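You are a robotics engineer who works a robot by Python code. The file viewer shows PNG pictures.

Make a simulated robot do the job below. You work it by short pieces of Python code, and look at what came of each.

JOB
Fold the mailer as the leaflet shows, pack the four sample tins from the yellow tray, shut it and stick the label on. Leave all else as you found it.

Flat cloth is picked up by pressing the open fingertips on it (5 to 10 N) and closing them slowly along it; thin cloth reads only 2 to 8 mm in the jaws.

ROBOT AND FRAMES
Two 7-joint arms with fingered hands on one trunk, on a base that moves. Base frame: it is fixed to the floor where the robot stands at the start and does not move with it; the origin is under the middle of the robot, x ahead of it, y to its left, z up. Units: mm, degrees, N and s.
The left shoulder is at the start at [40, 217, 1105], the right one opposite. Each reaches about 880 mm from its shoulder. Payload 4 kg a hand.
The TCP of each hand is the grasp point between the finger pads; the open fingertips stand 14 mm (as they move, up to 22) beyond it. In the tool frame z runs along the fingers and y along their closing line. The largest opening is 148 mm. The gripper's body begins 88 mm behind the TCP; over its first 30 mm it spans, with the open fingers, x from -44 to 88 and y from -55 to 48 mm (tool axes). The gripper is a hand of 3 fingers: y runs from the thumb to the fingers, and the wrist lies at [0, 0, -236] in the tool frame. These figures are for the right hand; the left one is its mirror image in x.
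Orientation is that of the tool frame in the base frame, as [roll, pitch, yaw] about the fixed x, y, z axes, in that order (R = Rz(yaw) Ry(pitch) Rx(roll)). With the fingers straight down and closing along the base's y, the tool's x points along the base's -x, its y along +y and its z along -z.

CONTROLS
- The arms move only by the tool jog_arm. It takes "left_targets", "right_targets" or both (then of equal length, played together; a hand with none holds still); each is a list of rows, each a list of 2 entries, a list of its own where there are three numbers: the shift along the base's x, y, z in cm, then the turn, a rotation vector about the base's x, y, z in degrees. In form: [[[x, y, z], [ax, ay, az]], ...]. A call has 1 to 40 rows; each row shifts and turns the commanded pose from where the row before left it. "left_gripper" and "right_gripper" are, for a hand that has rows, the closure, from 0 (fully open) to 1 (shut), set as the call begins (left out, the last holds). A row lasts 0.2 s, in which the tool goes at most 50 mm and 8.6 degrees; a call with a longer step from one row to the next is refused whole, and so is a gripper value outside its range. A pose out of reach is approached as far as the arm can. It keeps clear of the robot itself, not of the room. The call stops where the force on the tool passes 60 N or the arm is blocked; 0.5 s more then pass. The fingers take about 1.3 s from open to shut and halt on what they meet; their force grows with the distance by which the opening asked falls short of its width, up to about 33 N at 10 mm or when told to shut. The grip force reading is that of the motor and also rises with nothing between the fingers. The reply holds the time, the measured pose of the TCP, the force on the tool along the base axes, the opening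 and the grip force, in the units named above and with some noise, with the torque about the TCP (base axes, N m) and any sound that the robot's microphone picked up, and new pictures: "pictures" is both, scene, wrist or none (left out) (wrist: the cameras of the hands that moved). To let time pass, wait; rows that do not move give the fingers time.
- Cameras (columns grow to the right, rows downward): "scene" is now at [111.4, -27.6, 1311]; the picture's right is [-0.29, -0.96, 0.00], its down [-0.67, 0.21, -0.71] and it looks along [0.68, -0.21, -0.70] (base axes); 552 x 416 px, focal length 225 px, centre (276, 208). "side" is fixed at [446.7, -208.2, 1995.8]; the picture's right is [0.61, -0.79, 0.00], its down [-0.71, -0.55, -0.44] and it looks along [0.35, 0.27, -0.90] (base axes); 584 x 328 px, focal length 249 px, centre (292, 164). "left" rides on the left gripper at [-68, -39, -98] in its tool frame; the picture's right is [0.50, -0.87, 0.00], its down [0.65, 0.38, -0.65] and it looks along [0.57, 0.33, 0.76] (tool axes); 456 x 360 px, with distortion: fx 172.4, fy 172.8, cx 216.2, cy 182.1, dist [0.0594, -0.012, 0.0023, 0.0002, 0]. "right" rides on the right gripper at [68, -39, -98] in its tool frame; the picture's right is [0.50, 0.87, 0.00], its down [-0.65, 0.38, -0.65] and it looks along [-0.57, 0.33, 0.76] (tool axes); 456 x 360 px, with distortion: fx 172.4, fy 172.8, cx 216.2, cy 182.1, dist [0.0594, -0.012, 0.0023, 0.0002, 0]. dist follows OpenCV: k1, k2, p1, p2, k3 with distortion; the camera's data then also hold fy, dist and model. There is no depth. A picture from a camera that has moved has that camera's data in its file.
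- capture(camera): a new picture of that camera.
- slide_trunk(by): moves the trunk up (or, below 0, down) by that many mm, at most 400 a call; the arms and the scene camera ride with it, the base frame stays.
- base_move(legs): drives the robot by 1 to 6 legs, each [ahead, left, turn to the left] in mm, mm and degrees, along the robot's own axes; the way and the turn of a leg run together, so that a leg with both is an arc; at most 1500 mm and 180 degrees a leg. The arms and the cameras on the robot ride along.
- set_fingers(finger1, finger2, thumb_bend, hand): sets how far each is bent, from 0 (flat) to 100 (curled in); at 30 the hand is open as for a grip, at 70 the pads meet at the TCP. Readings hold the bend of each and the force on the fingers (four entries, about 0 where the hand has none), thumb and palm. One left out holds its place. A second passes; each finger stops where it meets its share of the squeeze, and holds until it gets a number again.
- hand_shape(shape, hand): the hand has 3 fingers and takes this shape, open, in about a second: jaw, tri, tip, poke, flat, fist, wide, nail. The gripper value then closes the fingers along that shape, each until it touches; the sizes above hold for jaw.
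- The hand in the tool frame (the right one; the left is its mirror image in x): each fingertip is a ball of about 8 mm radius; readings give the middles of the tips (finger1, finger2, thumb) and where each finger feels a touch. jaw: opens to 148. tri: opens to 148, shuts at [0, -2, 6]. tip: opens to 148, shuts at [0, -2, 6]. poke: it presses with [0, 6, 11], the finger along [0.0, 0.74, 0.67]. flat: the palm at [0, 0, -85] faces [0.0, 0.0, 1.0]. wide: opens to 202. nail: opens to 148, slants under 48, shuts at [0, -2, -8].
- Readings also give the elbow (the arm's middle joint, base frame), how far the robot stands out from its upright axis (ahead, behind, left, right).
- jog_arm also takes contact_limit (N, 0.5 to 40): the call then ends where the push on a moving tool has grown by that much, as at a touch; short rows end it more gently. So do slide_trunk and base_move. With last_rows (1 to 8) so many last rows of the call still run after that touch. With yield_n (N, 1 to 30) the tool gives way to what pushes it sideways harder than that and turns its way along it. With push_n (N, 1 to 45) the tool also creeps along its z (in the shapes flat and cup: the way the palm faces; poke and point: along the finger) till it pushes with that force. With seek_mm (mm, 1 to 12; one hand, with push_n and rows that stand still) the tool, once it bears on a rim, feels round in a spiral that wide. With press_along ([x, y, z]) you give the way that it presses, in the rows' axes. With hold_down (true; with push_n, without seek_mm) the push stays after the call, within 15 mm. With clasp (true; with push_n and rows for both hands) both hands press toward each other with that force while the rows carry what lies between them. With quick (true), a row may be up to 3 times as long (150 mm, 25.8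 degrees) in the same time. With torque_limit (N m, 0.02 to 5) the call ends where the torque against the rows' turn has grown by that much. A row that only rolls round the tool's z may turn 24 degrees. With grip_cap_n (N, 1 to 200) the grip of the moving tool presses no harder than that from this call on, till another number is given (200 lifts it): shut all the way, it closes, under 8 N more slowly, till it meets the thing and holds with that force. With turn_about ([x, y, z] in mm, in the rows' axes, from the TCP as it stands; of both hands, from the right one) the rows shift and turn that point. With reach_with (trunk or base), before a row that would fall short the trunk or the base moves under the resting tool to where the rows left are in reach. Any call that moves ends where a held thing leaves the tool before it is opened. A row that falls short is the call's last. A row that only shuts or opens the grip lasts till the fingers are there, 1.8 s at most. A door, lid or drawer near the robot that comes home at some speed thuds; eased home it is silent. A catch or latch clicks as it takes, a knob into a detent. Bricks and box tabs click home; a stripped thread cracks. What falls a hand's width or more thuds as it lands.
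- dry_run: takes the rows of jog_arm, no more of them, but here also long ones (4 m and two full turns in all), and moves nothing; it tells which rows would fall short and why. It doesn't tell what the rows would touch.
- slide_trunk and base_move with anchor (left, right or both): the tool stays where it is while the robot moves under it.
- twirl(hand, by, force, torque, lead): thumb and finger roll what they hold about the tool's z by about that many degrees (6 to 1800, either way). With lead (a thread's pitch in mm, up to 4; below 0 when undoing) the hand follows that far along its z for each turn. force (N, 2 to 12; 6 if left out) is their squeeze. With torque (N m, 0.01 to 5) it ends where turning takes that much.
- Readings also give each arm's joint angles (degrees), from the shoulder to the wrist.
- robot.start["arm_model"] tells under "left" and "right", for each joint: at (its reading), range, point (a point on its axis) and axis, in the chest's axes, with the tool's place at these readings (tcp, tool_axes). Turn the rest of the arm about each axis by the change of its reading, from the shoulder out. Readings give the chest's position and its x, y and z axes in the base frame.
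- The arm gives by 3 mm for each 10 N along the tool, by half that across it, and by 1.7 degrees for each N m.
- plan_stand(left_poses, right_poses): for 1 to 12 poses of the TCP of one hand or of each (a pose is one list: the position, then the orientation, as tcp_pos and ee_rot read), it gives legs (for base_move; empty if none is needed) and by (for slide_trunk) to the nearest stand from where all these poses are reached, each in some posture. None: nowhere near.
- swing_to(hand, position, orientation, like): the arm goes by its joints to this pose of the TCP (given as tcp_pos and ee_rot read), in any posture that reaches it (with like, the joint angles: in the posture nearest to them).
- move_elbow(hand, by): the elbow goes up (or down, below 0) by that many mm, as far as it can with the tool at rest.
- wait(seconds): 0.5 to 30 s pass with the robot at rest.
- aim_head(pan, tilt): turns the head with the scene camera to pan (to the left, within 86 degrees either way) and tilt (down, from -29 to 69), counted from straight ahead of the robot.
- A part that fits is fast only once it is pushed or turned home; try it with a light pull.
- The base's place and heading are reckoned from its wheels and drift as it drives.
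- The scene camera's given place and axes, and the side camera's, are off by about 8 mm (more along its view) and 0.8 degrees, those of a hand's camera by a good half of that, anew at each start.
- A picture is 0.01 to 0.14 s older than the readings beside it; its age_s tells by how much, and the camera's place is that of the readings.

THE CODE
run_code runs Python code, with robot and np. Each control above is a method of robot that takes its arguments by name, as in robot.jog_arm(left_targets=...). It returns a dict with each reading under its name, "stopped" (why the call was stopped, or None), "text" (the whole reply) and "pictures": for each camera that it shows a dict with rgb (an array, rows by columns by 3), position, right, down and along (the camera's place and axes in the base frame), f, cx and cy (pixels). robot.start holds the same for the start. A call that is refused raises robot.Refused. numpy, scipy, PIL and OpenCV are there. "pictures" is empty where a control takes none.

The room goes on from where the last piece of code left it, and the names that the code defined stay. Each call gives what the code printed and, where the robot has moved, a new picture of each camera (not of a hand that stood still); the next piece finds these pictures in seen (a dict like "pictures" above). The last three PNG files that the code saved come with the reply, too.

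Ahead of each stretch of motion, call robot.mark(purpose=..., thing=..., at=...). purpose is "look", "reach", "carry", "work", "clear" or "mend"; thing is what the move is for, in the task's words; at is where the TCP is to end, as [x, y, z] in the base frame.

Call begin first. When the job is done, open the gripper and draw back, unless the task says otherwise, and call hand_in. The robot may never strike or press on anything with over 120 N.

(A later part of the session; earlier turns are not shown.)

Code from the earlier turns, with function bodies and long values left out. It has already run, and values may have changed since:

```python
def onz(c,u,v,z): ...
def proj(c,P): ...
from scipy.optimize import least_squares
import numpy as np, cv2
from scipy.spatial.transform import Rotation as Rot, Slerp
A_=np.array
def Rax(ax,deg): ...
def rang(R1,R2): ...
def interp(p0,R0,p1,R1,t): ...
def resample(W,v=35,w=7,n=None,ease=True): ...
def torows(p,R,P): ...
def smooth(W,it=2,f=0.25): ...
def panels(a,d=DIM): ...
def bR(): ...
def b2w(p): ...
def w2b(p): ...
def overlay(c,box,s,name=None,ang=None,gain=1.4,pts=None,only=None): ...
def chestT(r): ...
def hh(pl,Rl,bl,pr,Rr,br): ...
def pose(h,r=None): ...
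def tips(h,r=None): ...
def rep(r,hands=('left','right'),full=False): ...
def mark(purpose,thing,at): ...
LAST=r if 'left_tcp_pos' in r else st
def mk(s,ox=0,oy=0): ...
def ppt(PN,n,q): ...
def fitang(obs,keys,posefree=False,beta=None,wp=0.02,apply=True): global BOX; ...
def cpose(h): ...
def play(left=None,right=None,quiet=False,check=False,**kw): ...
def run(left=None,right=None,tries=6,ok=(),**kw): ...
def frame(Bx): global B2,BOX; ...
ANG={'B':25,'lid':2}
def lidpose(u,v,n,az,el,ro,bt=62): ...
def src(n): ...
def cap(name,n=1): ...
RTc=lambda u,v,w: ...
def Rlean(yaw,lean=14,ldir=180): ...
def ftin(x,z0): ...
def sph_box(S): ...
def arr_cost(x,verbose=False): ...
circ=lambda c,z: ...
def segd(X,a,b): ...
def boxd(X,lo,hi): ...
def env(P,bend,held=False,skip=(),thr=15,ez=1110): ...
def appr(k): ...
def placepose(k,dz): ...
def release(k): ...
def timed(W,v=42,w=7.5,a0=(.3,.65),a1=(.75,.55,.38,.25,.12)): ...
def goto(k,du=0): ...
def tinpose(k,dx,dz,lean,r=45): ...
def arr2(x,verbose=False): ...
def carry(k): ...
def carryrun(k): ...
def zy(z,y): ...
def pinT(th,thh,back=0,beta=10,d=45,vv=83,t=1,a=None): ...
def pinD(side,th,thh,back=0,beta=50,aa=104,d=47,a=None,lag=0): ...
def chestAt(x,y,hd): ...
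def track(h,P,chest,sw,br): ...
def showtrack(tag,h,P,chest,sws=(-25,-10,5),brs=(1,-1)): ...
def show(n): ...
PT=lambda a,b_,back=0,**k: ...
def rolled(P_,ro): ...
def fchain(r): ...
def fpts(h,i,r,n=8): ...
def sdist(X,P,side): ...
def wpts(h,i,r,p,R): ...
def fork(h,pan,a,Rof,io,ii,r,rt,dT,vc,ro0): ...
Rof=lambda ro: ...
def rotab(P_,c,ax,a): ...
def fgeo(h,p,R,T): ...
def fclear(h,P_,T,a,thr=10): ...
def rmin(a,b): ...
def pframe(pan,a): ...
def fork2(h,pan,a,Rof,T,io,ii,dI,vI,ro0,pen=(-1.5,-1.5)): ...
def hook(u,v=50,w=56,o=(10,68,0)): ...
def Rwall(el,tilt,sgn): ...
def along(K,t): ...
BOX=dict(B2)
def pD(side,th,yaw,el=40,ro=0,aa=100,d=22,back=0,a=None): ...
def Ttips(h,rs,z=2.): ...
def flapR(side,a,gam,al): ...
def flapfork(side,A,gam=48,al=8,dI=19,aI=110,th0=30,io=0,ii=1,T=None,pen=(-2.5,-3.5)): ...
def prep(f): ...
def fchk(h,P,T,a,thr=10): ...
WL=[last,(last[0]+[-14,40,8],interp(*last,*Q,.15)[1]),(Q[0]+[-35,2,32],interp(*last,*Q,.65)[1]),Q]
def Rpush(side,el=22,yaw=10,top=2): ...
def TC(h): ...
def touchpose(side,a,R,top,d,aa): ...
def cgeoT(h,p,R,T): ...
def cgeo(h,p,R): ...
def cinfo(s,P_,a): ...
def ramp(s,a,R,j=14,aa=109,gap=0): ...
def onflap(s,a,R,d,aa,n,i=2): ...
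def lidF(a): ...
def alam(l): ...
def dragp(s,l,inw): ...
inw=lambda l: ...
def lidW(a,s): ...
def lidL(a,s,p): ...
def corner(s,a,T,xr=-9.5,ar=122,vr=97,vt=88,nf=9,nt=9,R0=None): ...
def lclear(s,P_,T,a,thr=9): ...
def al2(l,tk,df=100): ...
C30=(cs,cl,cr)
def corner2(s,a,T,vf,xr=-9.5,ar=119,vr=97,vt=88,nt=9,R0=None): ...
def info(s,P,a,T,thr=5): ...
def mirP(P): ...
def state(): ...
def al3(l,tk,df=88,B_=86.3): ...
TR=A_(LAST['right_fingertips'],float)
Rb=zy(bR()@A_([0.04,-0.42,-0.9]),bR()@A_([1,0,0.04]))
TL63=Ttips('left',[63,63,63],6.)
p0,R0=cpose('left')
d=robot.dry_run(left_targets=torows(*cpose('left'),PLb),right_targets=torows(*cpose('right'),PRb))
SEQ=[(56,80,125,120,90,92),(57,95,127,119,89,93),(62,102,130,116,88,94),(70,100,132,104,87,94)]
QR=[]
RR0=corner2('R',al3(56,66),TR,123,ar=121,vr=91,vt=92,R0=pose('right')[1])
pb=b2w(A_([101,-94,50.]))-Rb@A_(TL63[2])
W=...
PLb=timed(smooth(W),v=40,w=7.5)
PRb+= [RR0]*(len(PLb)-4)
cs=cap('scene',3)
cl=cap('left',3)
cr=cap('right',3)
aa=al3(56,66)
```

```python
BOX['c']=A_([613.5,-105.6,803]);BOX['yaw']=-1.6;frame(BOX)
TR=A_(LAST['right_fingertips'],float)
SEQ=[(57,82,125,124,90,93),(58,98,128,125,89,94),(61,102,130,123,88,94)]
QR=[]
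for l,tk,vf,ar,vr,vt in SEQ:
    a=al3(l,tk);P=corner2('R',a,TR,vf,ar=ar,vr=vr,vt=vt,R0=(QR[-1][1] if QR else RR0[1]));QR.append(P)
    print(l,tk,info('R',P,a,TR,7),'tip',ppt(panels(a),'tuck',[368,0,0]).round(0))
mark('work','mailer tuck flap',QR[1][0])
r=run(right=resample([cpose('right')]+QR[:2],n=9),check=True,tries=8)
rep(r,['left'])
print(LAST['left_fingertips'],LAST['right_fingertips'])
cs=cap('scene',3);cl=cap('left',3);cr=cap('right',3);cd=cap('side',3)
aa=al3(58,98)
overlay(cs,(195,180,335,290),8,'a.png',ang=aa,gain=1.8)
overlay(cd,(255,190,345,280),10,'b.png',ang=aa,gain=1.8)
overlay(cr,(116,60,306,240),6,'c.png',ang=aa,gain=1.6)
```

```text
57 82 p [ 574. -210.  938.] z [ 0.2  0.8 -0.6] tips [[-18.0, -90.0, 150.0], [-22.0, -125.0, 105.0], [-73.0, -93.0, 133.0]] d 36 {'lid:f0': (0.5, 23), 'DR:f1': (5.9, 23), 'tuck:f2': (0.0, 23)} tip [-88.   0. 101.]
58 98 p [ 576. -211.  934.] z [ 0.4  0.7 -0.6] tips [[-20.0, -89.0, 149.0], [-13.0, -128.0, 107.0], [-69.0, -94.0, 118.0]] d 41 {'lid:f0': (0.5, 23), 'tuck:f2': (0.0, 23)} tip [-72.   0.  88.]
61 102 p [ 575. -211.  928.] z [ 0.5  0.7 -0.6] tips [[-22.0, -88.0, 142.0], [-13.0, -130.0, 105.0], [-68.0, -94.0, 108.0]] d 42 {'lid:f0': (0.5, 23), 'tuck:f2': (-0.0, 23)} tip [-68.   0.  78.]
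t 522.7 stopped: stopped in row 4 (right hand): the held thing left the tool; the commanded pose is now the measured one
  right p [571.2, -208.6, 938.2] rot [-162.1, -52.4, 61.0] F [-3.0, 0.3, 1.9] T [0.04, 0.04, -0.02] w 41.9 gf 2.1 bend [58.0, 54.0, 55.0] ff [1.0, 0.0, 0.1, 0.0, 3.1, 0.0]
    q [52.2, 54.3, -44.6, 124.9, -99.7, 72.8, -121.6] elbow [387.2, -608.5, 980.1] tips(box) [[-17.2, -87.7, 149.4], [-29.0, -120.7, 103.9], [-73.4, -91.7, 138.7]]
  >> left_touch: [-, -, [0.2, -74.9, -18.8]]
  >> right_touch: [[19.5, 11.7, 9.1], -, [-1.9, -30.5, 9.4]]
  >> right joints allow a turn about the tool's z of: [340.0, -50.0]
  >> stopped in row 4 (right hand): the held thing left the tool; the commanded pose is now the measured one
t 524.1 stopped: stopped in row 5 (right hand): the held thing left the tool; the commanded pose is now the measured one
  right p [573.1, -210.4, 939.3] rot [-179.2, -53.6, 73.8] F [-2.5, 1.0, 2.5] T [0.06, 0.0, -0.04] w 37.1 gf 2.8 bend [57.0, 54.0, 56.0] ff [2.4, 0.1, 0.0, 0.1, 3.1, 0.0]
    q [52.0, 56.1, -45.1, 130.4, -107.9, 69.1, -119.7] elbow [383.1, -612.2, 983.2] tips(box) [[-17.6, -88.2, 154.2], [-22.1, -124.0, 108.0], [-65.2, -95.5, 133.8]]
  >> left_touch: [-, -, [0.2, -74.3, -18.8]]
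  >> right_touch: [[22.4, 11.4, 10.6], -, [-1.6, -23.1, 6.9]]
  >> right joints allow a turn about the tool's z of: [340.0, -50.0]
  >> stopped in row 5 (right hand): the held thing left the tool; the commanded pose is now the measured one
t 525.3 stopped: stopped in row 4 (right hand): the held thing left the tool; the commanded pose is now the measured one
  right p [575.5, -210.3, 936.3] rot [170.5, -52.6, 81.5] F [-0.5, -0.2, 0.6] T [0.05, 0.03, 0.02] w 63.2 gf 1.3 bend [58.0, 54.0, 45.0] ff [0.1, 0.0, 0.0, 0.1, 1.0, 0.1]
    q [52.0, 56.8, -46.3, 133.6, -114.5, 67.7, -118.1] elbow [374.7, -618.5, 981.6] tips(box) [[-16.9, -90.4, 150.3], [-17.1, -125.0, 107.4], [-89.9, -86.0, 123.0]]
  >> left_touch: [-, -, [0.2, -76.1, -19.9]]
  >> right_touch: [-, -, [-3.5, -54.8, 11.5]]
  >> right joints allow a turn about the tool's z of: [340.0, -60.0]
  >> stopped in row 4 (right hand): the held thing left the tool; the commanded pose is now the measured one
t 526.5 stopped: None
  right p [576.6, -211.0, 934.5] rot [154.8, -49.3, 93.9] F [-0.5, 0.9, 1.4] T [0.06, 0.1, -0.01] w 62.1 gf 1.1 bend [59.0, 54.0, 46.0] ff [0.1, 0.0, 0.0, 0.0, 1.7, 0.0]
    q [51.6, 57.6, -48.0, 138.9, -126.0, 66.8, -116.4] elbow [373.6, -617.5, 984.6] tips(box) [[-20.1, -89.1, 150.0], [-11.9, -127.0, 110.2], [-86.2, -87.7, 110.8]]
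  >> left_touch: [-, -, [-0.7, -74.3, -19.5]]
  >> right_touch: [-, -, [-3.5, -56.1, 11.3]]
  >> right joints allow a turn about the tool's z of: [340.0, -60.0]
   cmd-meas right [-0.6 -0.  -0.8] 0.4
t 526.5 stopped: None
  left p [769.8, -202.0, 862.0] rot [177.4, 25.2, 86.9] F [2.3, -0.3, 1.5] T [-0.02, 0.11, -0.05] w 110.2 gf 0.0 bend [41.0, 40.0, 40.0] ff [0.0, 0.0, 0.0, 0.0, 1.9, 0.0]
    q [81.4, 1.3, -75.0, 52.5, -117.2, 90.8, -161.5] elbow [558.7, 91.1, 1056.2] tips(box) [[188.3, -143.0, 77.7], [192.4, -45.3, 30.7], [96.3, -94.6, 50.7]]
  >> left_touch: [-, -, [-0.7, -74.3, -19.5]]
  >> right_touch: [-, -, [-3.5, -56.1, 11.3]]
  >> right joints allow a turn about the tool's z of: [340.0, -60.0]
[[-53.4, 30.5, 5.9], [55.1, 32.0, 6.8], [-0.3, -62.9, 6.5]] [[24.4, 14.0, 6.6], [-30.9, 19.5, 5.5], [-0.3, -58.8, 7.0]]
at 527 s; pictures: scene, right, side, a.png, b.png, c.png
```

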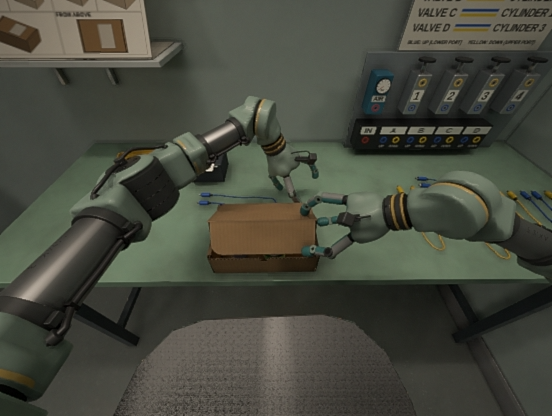

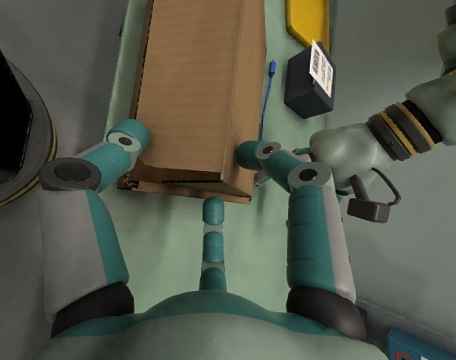

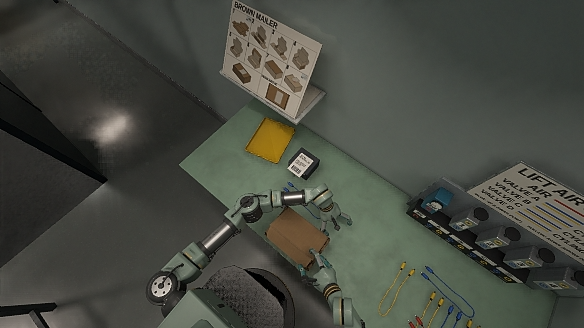

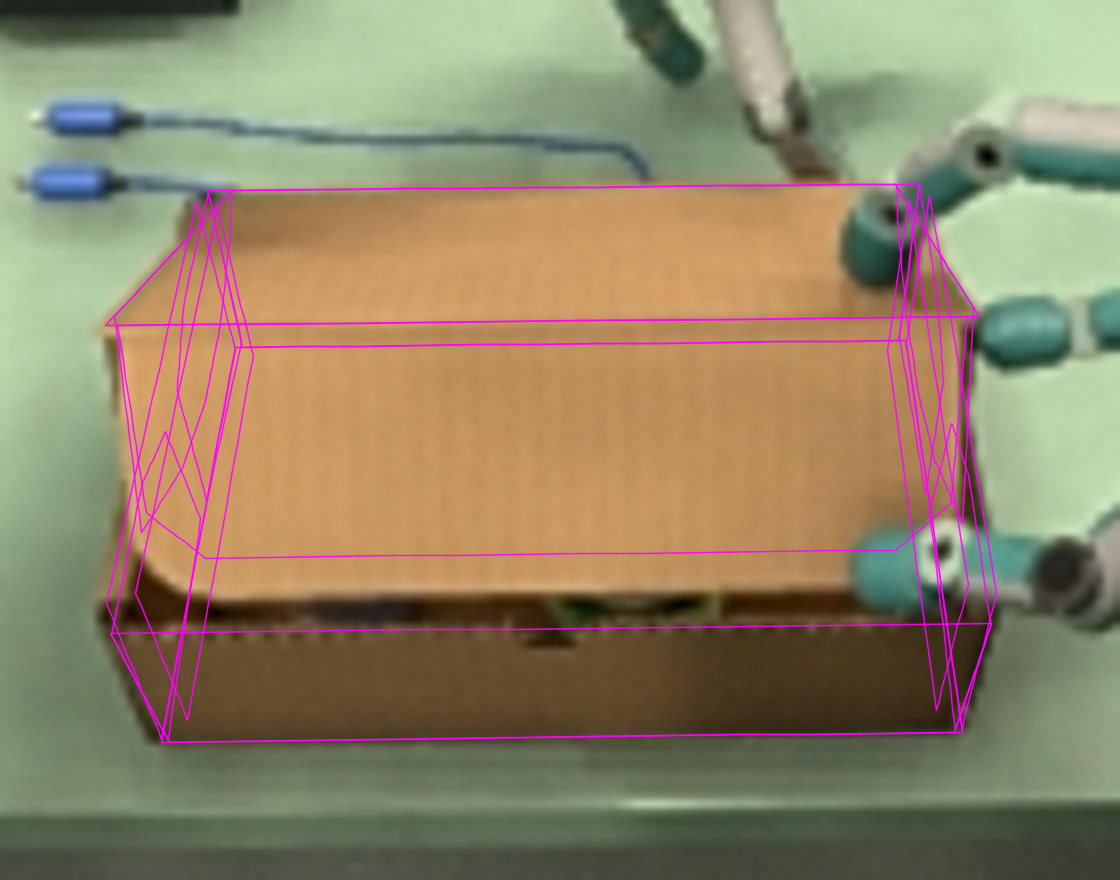

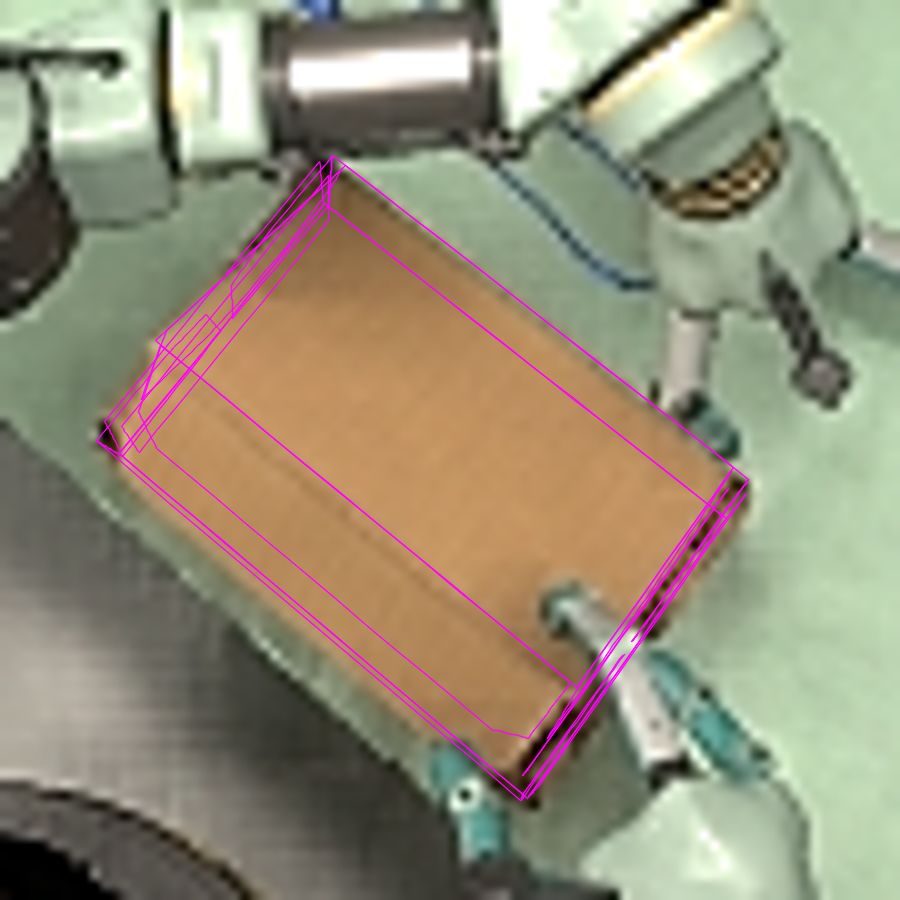

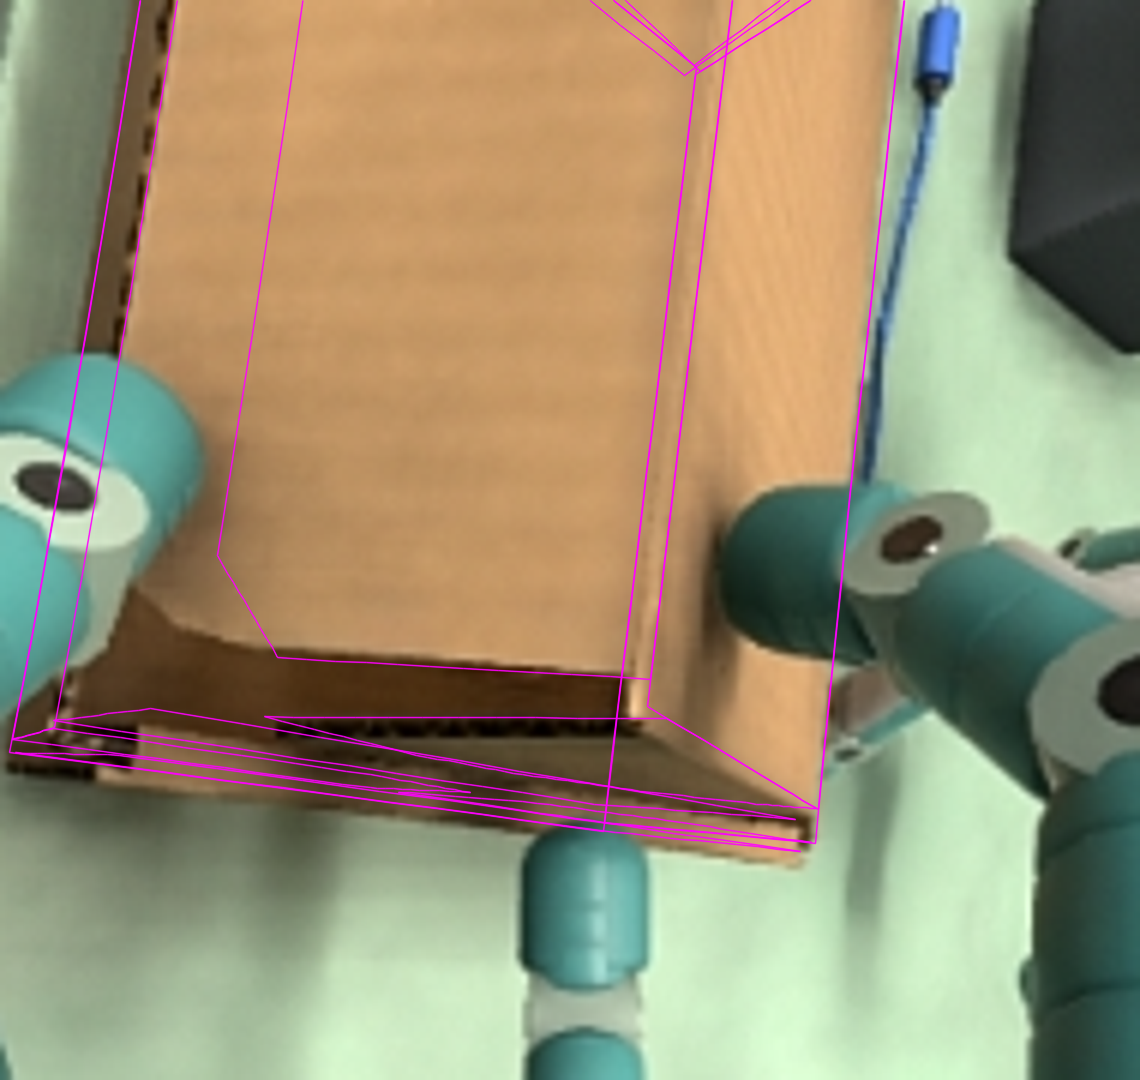

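```python
overlay(cs,(195,180,335,290),8,'a.png',ang=False,gain=1.8)
overlay(cr,(106,0,296,220),5,'c.png',ang=False,gain=1.6)
print(LAST['right_fingertips'],LAST['right_touch'])
p,R=pose('right');print('touch',w2b(p+R@A_(LAST['right_touch'][2],float)))
```

```text
[[24.4, 14.0, 6.6], [-30.9, 19.5, 5.5], [-0.3, -58.8, 7.0]] [None, None, [-3.5, -56.1, 11.3]]
touch [-81.9 -87.3 106.6]
at 527 s; pictures: a.png, c.png
```

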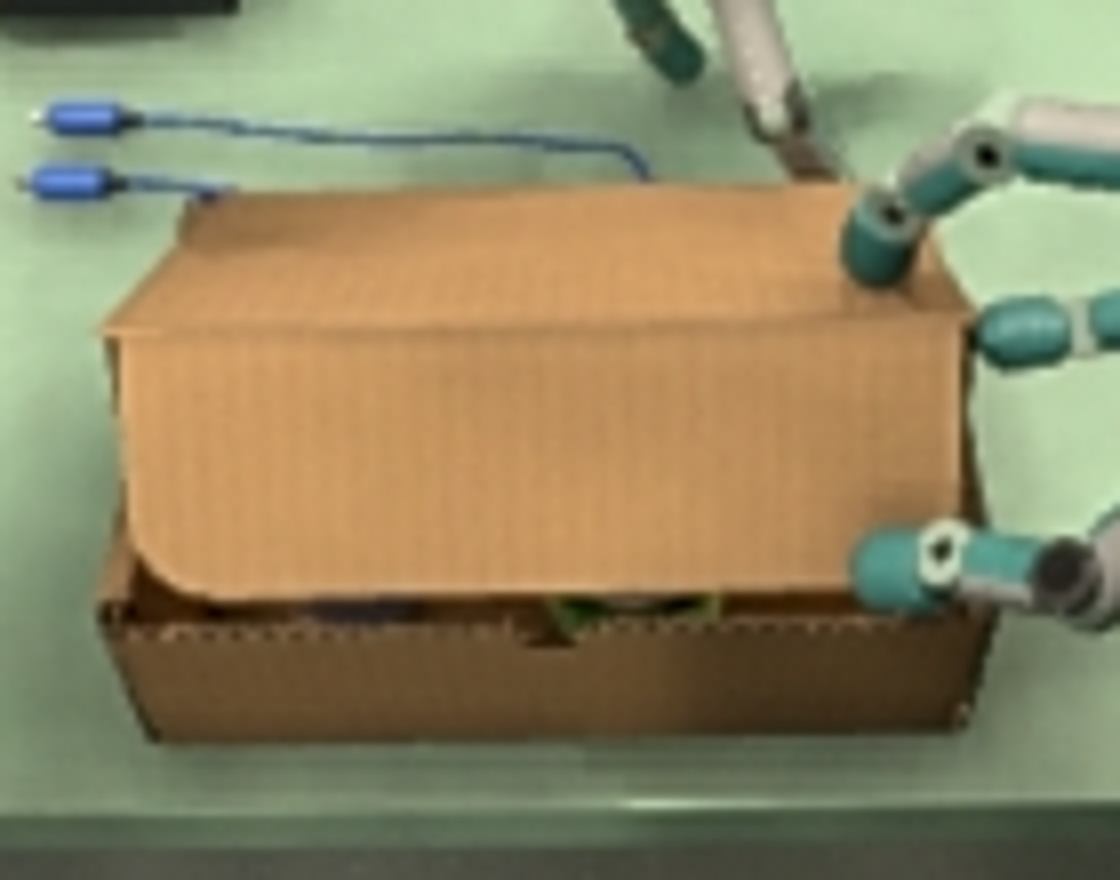

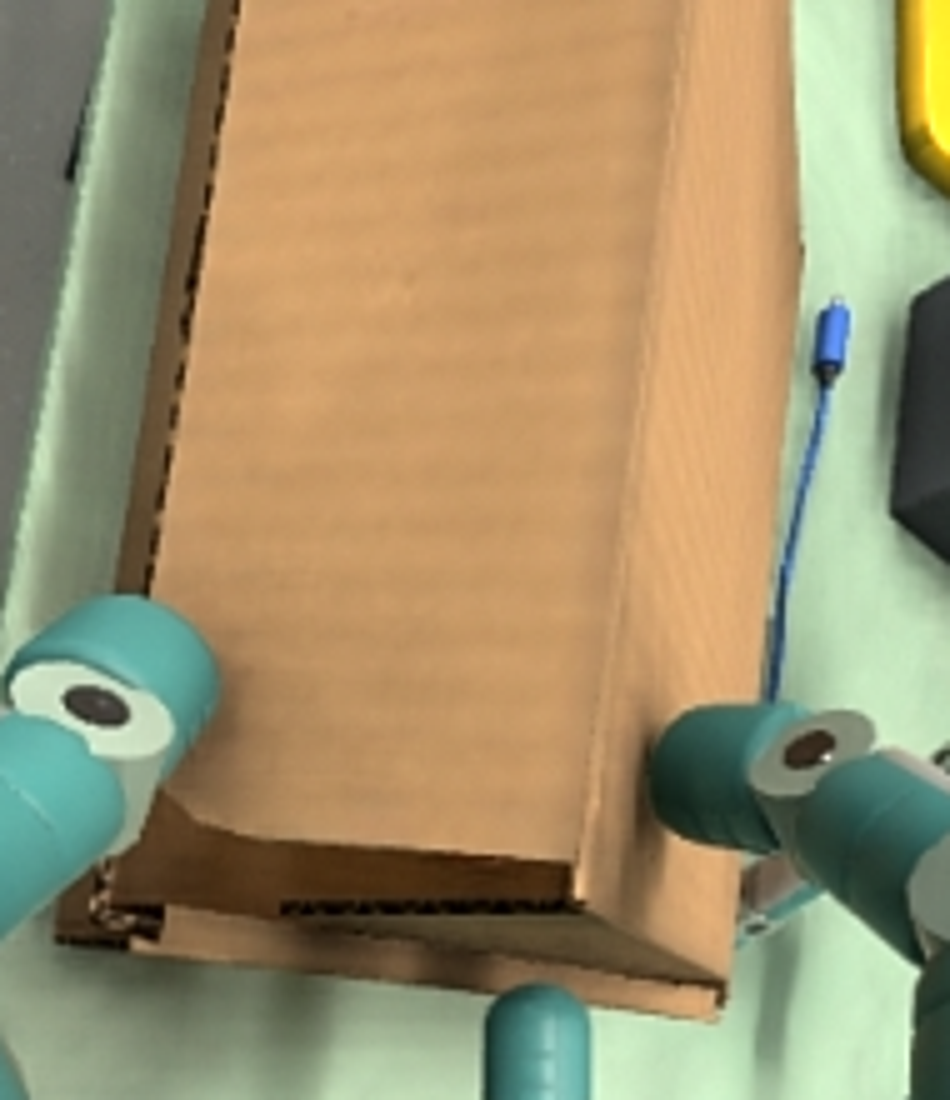

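```python
ANG.update(al3(59.5,82))
obs=[(cs,mk(8,195,180),{'Lf_L':(103,333),'Lf_R':(975,320),'Ft_L':(103,636),'Ft_R':(997,618),'C_FL':(152,742),'C_FR':(962,731)}),
(cr,mk(5,106,0),{'Lf_R':(578,900),'Lh_L':(802,250),'Lh_R':(727,1000),'Df_R':(283,908),'Ft_R':(92,915),'C_FR':(57,940)})]
x=fitang(obs,['B','lid','DR','F'],posefree=True);print(BOX);frame(BOX)
m=mk(5,106,0)
for tk in (78,80,82,84,86,88):
    a={**ANG,'tuck':tk};PN=panels(a);L_=proj(cr,b2w(A_([ppt(PN,'tuck',[367.5,v,-1.5]) for v in np.linspace(-90,90,40)])))
    Pt,ot,dt,_,nt=pframe('tuck',a);U=tips('right')[2]
    print(tk,[round(float(np.interp(m(*q)[1],L_[::-1,1],L_[::-1,0])-m(*q)[0]),1) for q in ((152,590),(190,340),(237,30))],'thumb n',round(-(U-ot)@nt,1),'d',round((U-ot)@dt,1),'tip',ppt(PN,'tuck',[367.5,0,0]))
state()
```

```text
{'B': 87.7, 'lid': 60.6, 'DR': 87.7, 'F': 83.2} dpose [ 0.5 -0.9  0.4  0. ] rms 1.08
{'c': array([ 614. , -106.5,  803. ]), 'yaw': np.float64(-1.1836128640033612)}
78 [-7.7, -7.4, -7.6] thumb n 1.8 d 58.3 tip [-93.9   0.  101.3]
80 [-5.3, -5.1, -5.3] thumb n 3.9 d 58.2 tip [-92.1   0.   99.6]
82 [-2.8, -2.7, -3.0] thumb n 5.9 d 58.0 tip [-90.3   0.   98.1]
84 [-0.3, -0.3, -0.6] thumb n 7.9 d 57.8 tip [-88.4   0.   96.5]
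86 [2.1, 2.1, 1.7] thumb n 9.9 d 57.4 tip [-86.5   0.   95.1]
88 [4.6, 4.5, 4.0] thumb n 11.9 d 57.1 tip [-84.5   0.   93.7]
L now [[-59.2, -89.8, -143.5], [-21.8, -118.5, -45.8], [11.9, -25.9, -94.5]] p [ 770. -202.  862.] z [ 0.  -0.4 -0.9] tips [[187.0, -144.0, 78.0], [192.0, -46.0, 31.0], [95.0, -94.0, 51.0]] d -12 {'B:f2': (4.0, 16), 'lid:f2': (4.1, 16)}
R now [[-11.5, 125.2, 88.1], [18.2, 97.6, 126.1], [56.6, 160.9, 86.3]] p [ 577. -211.  934.] z [ 0.4  0.7 -0.6] tips [[-21.0, -88.0, 150.0], [-13.0, -126.0, 110.0], [-87.0, -86.0, 111.0]] d 58 {'lid:f0': (2.5, 23), 'tuck:f2': (-3.1, 23)}
lam 58.30000000000001 tip [-90.3   0.   98.1] Ftop [-85.1   0.   74. ]
at 527 s; pictures: none, as the robot has not moved
```

```python
ANG.update(tuck=84.5)
def al3(l,tk,df=88,B_=87.3): return {**ANG,'B':B_,'lid':l+90-B_,'tuck':tk,'DL':df,'DR':df}
TR=A_(LAST['right_fingertips'],float)
def thumbpose(a,T,d,xr,vr,vf,R0,vt=86,nt=8.5):
    Pt,ot,dt,lat,ntu=pframe('tuck',a);U=ot+d*dt-nt*ntu-bR()[:,1]*vt
    def mkp(x):
        R=Rot.from_rotvec(x).as_matrix()@R0;return U-R@T[2],R
    def f(x):
        p,R=mkp(x);q=lidL(a,'R',p+R@T[0]);return [q[0]-xr,q[2]-vr,lidL(a,'R',p+R@T[1])[2]-vf]
    return mkp(least_squares(f,np.zeros(3)).x)
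PA=thumbpose(al3(59.5,98),TR,55,-13,86,127,pose('right')[1])
PB=thumbpose(al3(66.5,97),TR,55,-11,84,131,PA[1])
for a,P in ((al3(59.5,98),PA),(al3(66.5,97),PB)):
    print(info('R',P,a,TR,8),rang(P[1],pose('right')[1]),'tip',ppt(panels(a),'tuck',[367.5,0,0]).round(0),hh(*pose('left'),[40]*3,*P,[59,54,46]))
d=robot.dry_run(right_targets=torows(*cpose('right'),resample([cpose('right'),PA,PB],n=10)));print(d['text'].split('\n')[0])
assert 'every row' in d['text']
mark('work','mailer tuck flap',PA[0])
r=play(right=resample([cpose('right'),PA],n=5))
rep(r,['left'])
print(LAST['left_fingertips'],LAST['right_fingertips'])
cs=cap('scene',3);cr=cap('right',3)
aa=al3(59.5,98)
overlay(cs,(195,180,335,290),8,'a.png',ang=aa,gain=1.8)
overlay(cr,(106,0,296,220),5,'c.png',ang=aa,gain=1.6)
```

```text
p [ 587. -210.  928.] z [ 0.4  0.7 -0.6] tips [[-11.0, -86.0, 143.0], [-3.0, -127.0, 107.0], [-76.0, -86.0, 101.0]] d 55 {'lid:f0': (4.0, 23), 'tuck:f2': (-0.5, 23)} 4.8051517260752785 tip [-74.   0.  85.] (90, 'f2.1', 'tip1')
p [ 581. -210.  916.] z [ 0.5  0.5 -0.7] tips [[-17.0, -84.0, 129.0], [-10.0, -131.0, 100.0], [-79.0, -86.0, 83.0]] d 55 {'lid:f0': (2.0, 23), 'F:f2': (1.8, 23), 'tuck:f2': (-0.5, 23)} 15.916894253244035 tip [-75.   0.  66.] (96, 'f2.1', 'tip1')
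every row is in reach
t 527.9 stopped: None
  right p [587.1, -209.6, 928.9] rot [153.0, -45.0, 94.3] F [-2.4, 0.8, 2.5] T [0.08, 0.13, 0.0] w 62.6 gf 1.3 bend [59.0, 54.0, 45.0] ff [0.1, 0.0, 0.1, 0.1, 2.6, 0.0]
    q [54.9, 55.6, -51.0, 138.3, -131.1, 71.7, -116.7] elbow [389.3, -612.9, 991.0] tips(box) [[-11.0, -85.4, 143.5], [-2.6, -126.3, 106.8], [-76.9, -85.1, 102.5]]
  >> left_touch: [-, -, [0.4, -75.7, -18.9]]
  >> right_touch: [-, -, [-2.6, -55.5, 10.9]]
  >> right joints allow a turn about the tool's z of: [330.0, -130.0]
   cmd-meas right [-0.  -0.6 -0.5] 0.5
t 527.9 stopped: None
  left p [769.6, -201.9, 862.0] rot [177.4, 25.2, 86.9] F [1.7, -0.2, -0.3] T [0.01, 0.07, -0.01] w 110.2 gf 0.0 bend [41.0, 40.0, 40.0] ff [0.0, 0.0, 0.1, 0.0, 1.3, 0.1]
    q [81.4, 1.3, -75.0, 52.5, -117.2, 90.8, -161.5] elbow [558.7, 91.1, 1056.2] tips(box) [[186.6, -143.5, 77.7], [191.4, -45.7, 30.7], [94.9, -94.4, 50.7]]
  >> left_touch: [-, -, [0.4, -75.7, -18.9]]
  >> right_touch: [-, -, [-2.6, -55.5, 10.9]]
  >> right joints allow a turn about the tool's z of: [330.0, -130.0]
[[-53.4, 30.5, 5.9], [55.1, 32.0, 6.8], [-0.3, -62.9, 6.5]] [[24.4, 14.0, 6.6], [-30.9, 19.5, 5.5], [0.0, -59.7, 6.8]]
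at 528 s; pictures: scene, right, side, a.png, c.png
```

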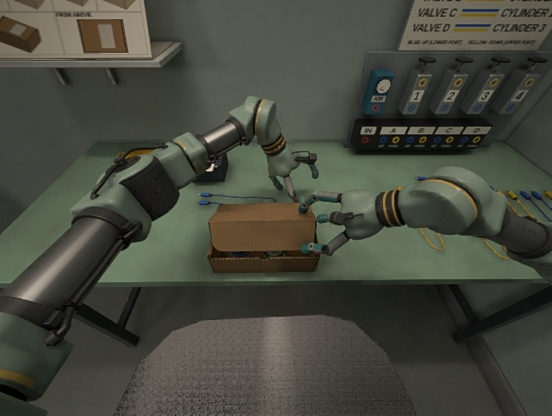

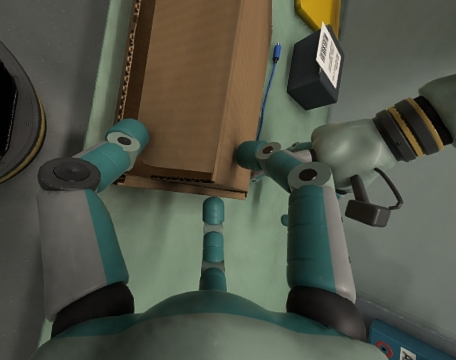

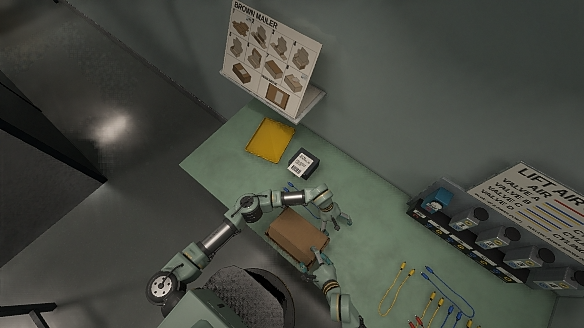

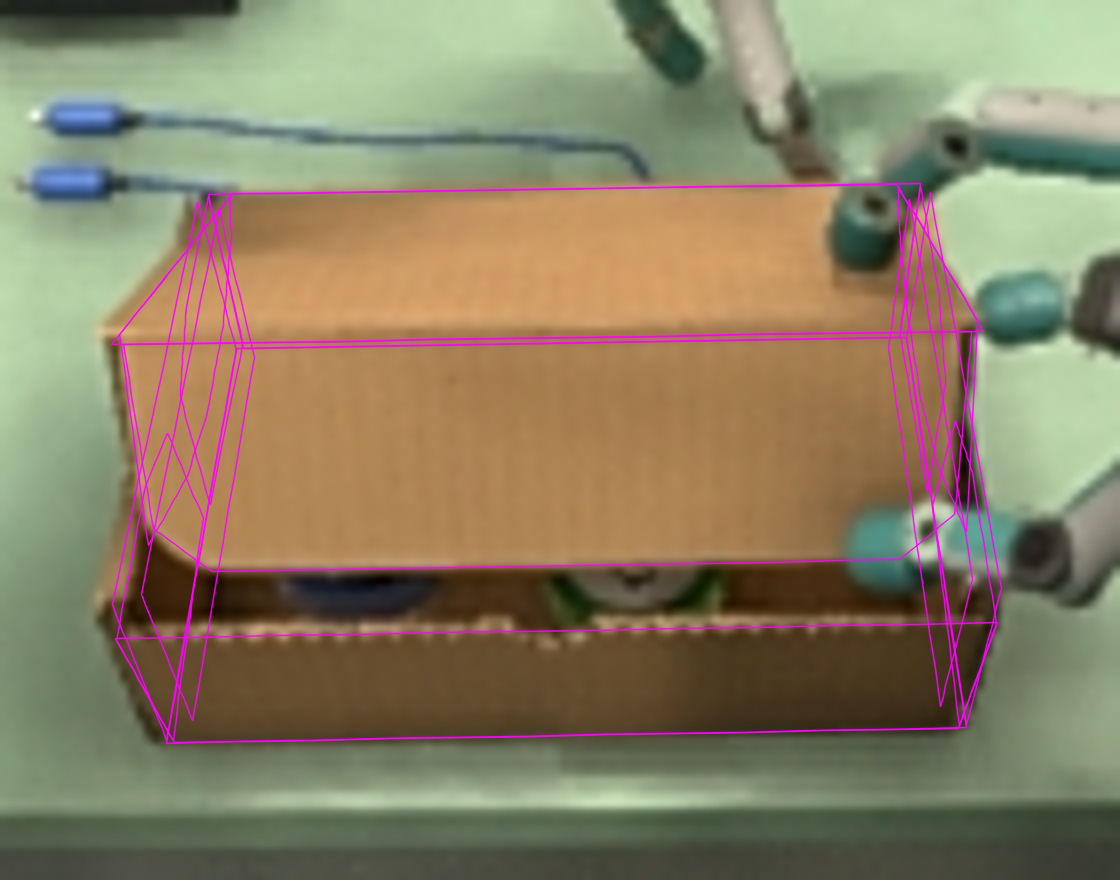

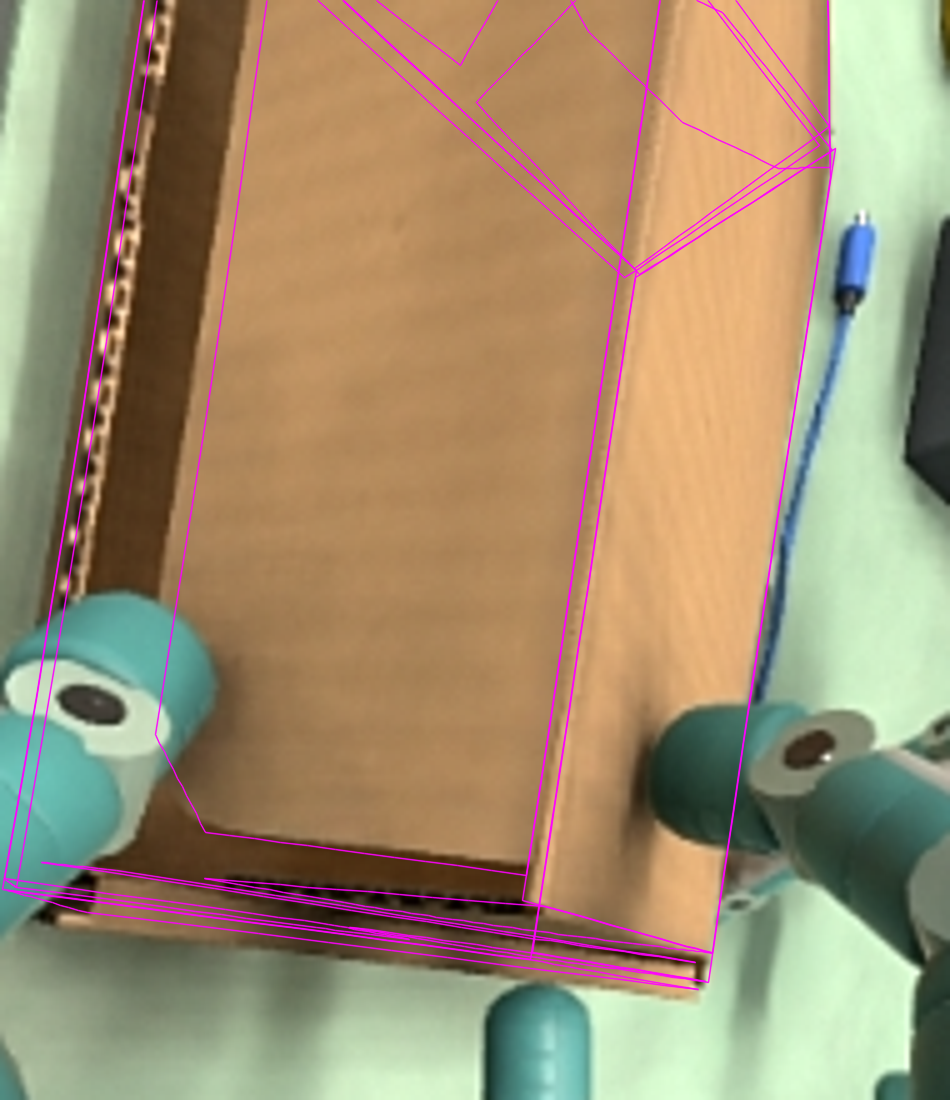

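```python
PB=thumbpose(al3(66,98.5),TR,55.5,-12.5,84,130,PA[1],vt=85.5)
print(info('R',PB,al3(66,98.5),TR,8),'tip',ppt(panels(al3(66,98.5)),'tuck',[367.5,0,0]).round(0))
mark('work','mailer lid and tuck flap',PB[0])
r=play(right=resample([cpose('right'),PB],n=6),check=True)
rep(r,['left'])
print(LAST['left_fingertips'],LAST['right_fingertips'])
cs=cap('scene',3);cr=cap('right',3)
aa=al3(66,98)
overlay(cs,(195,180,335,290),8,'a.png',ang=aa,gain=1.8)
overlay(cr,(86,0,296,220),5,'c.png',ang=aa,gain=1.6)
overlay(cr,(86,0,296,220),5,'b.png',ang=False,gain=1.6)
```

```text
p [ 581. -209.  918.] z [ 0.5  0.5 -0.7] tips [[-18.0, -84.0, 132.0], [-9.0, -130.0, 102.0], [-78.0, -85.0, 83.0]] d 55 {'lid:f0': (3.5, 23), 'F:f2': (2.1, 21), 'tuck:f2': (-0.5, 23)} tip [-73.   0.  67.]
t 529.5 stopped: None
  right p [582.6, -210.2, 919.3] rot [146.1, -37.6, 95.6] F [-1.6, 0.7, 0.4] T [0.05, 0.13, 0.05] w 62.4 gf 1.0 bend [59.0, 54.0, 45.0] ff [0.1, 0.0, 0.0, 0.0, 2.0, 0.0]
    q [57.9, 53.2, -56.6, 144.5, -148.5, 81.9, -111.8] elbow [405.1, -600.9, 991.9] tips(box) [[-16.2, -84.8, 133.0], [-6.8, -130.2, 102.4], [-77.5, -86.2, 85.4]]
  >> left_touch: [-, -, [0.3, -74.9, -18.8]]
  >> right_touch: [-, -, [-2.1, -54.5, 10.4]]
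  >> right joints allow a turn about the tool's z of: [320.0, -110.0]
   cmd-meas right [-1.8  0.8 -1.4] 1.6
t 529.5 stopped: None
  left p [769.7, -201.9, 862.0] rot [177.4, 25.2, 86.9] F [2.1, -0.3, -0.3] T [0.03, 0.04, 0.02] w 109.9 gf 0.1 bend [41.0, 40.0, 40.0] ff [0.0, 0.0, 0.1, 0.0, 1.6, 0.2]
    q [81.4, 1.3, -75.0, 52.6, -117.2, 90.8, -161.5] elbow [558.7, 91.1, 1056.2] tips(box) [[186.7, -143.5, 77.7], [191.5, -45.7, 30.7], [95.0, -94.4, 50.7]]
  >> left_touch: [-, -, [0.3, -74.9, -18.8]]
  >> right_touch: [-, -, [-2.1, -54.5, 10.4]]
  >> right joints allow a turn about the tool's z of: [320.0, -110.0]
[[-53.4, 30.5, 5.9], [55.1, 32.0, 6.8], [-0.3, -62.9, 6.5]] [[24.4, 14.0, 6.6], [-30.9, 19.5, 5.5], [0.0, -59.7, 6.8]]
at 530 s; pictures: scene, right, side, a.png, c.png, b.png
```

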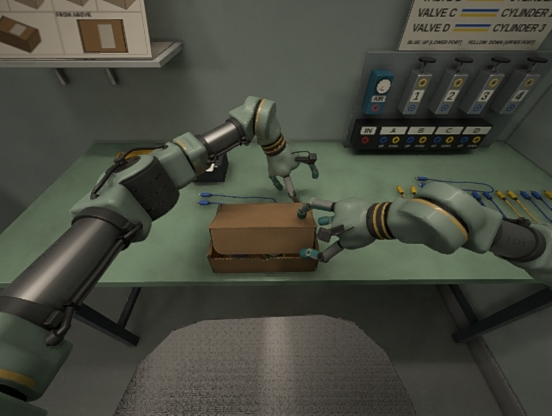

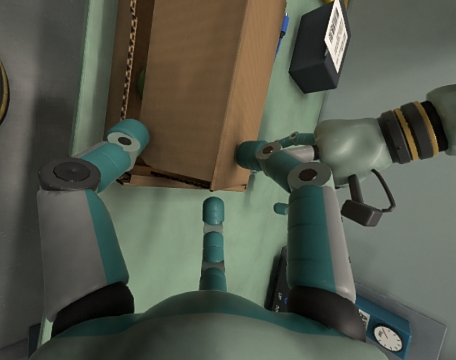

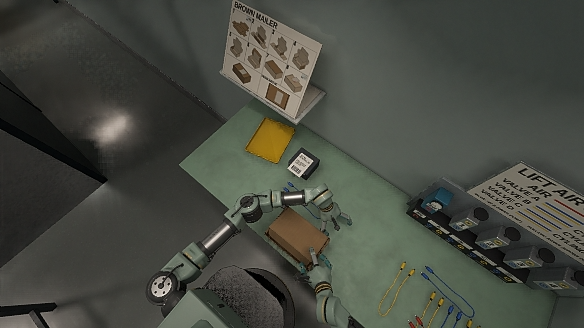

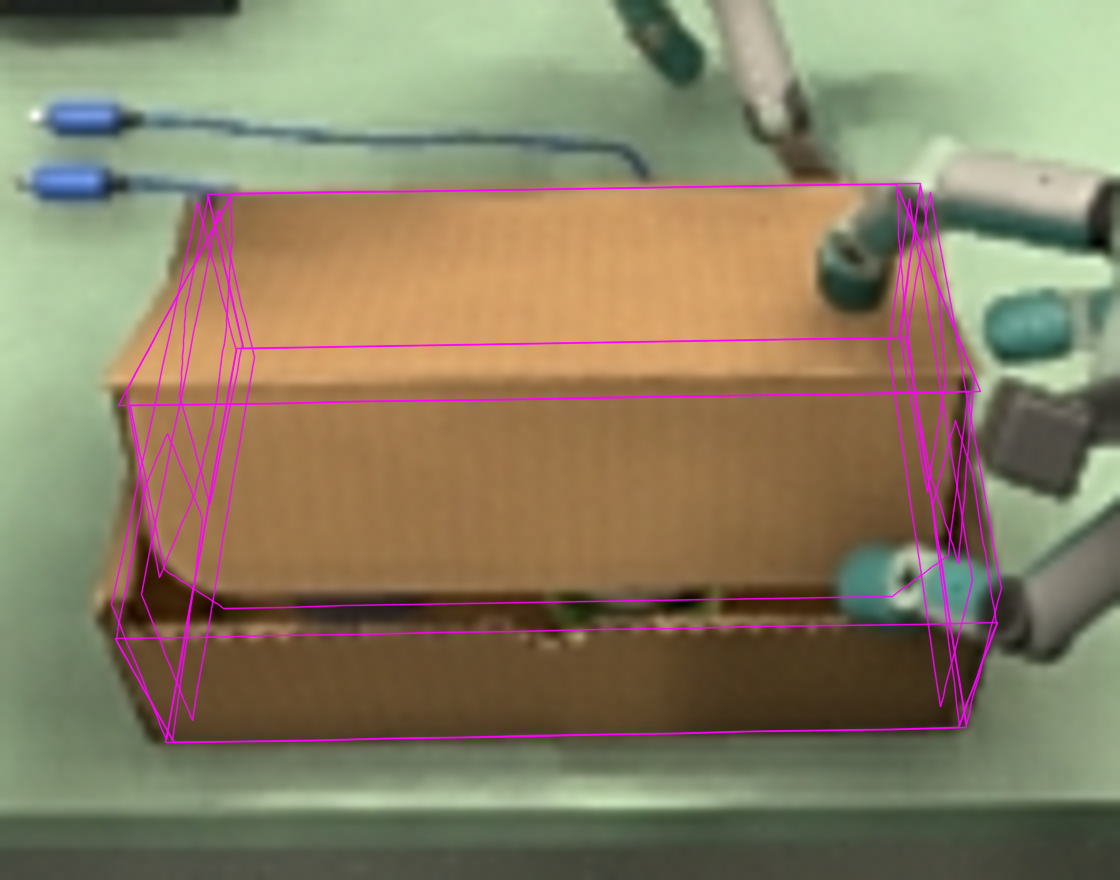

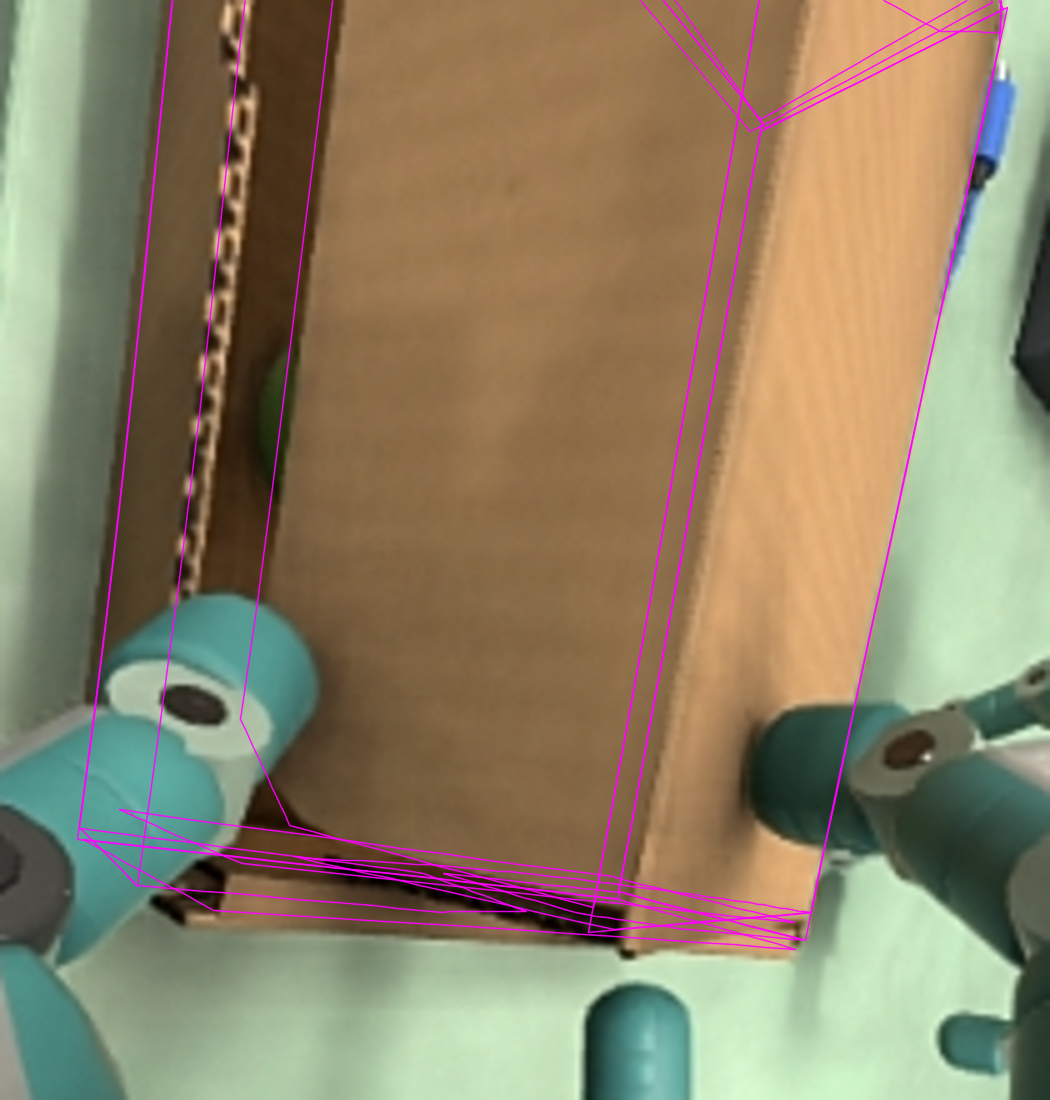

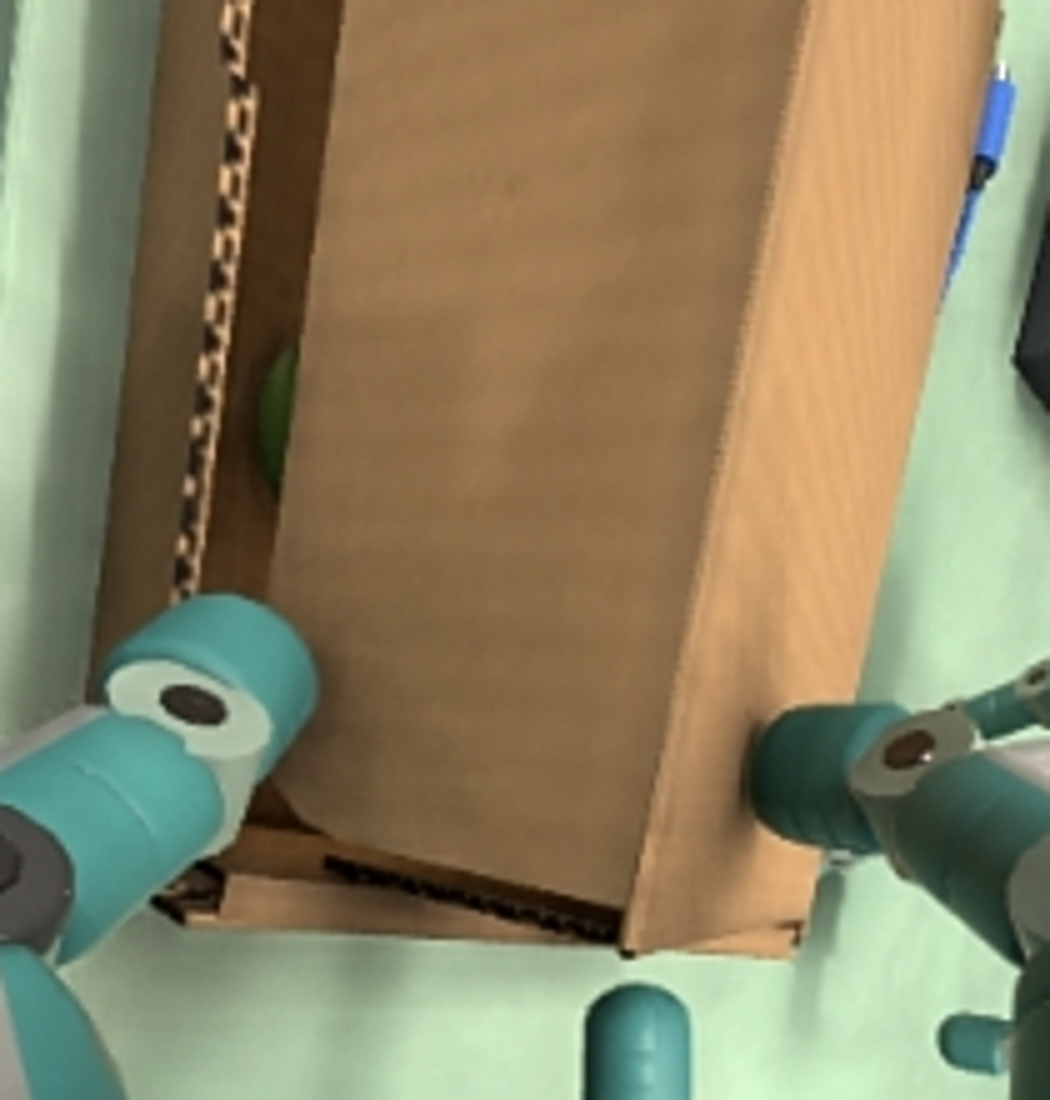

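```python
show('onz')
c30=C30[0];m=mk(8,195,180);B30=dict(c=A_([596.,-108.2,803]),yaw=-1.4)
for nm,cen,l_,r_,top in (('green',(648,596),(552,596),(745,596),(648,512)),('blue',(368,570),(268,570),(466,570),(368,486))):
    for z in (826,832):
        X=[onz(c30,m(*q),z) for q in (cen,l_,r_,top)]
        print(nm,z,(Rax([0,0,1],1.4)@(X[0]-B30['c'])).round(1),'dia',np.linalg.norm(X[1]-X[2]).round(1))
ANG.update(al3(64,98))
def lidpose(l,T,U,vr,vf,R0,xr=-9.5):
    a=al3(l,95);U=b2w(A_(U,float))
    def mkp(x):
        R=Rot.from_rotvec(x).as_matrix()@R0;return U-R@T[2],R
    def f(x):
        p,R=mkp(x);q=lidL(a,'R',p+R@T[0]);return [q[0]-xr,q[2]-vr,lidL(a,'R',p+R@T[1])[2]-vf]
    return mkp(least_squares(f,np.zeros(3)).x)
TR=A_(LAST['right_fingertips'],float);WL=[pose('right')]
for l,tk,U,vr,vf in ((69,97,(-78.5,-87,86.5),87,132),(73,91,(-90,-89,95),90,135),(81,88,(-92,-90,97),93,137),(88,87,(-93,-90,97),94,138),(92,86,(-93,-90,94),94,138)):
    P=lidpose(l,TR,U,vr,vf,WL[-1][1]);WL.append(P);print(l,info('R',P,al3(l,tk),TR,8),hh(*pose('left'),[40]*3,*P,[59,54,46]))
d=robot.dry_run(right_targets=torows(*pose('right'),resample(WL,n=14)));print(d['text'].split('\n')[0])
```

```text
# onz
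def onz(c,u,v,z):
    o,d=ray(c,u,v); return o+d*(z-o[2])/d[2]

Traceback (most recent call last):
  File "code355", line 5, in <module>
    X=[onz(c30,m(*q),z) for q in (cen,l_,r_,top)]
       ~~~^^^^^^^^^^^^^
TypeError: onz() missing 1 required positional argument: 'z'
at 530 s; pictures: none, as the robot has not moved
```

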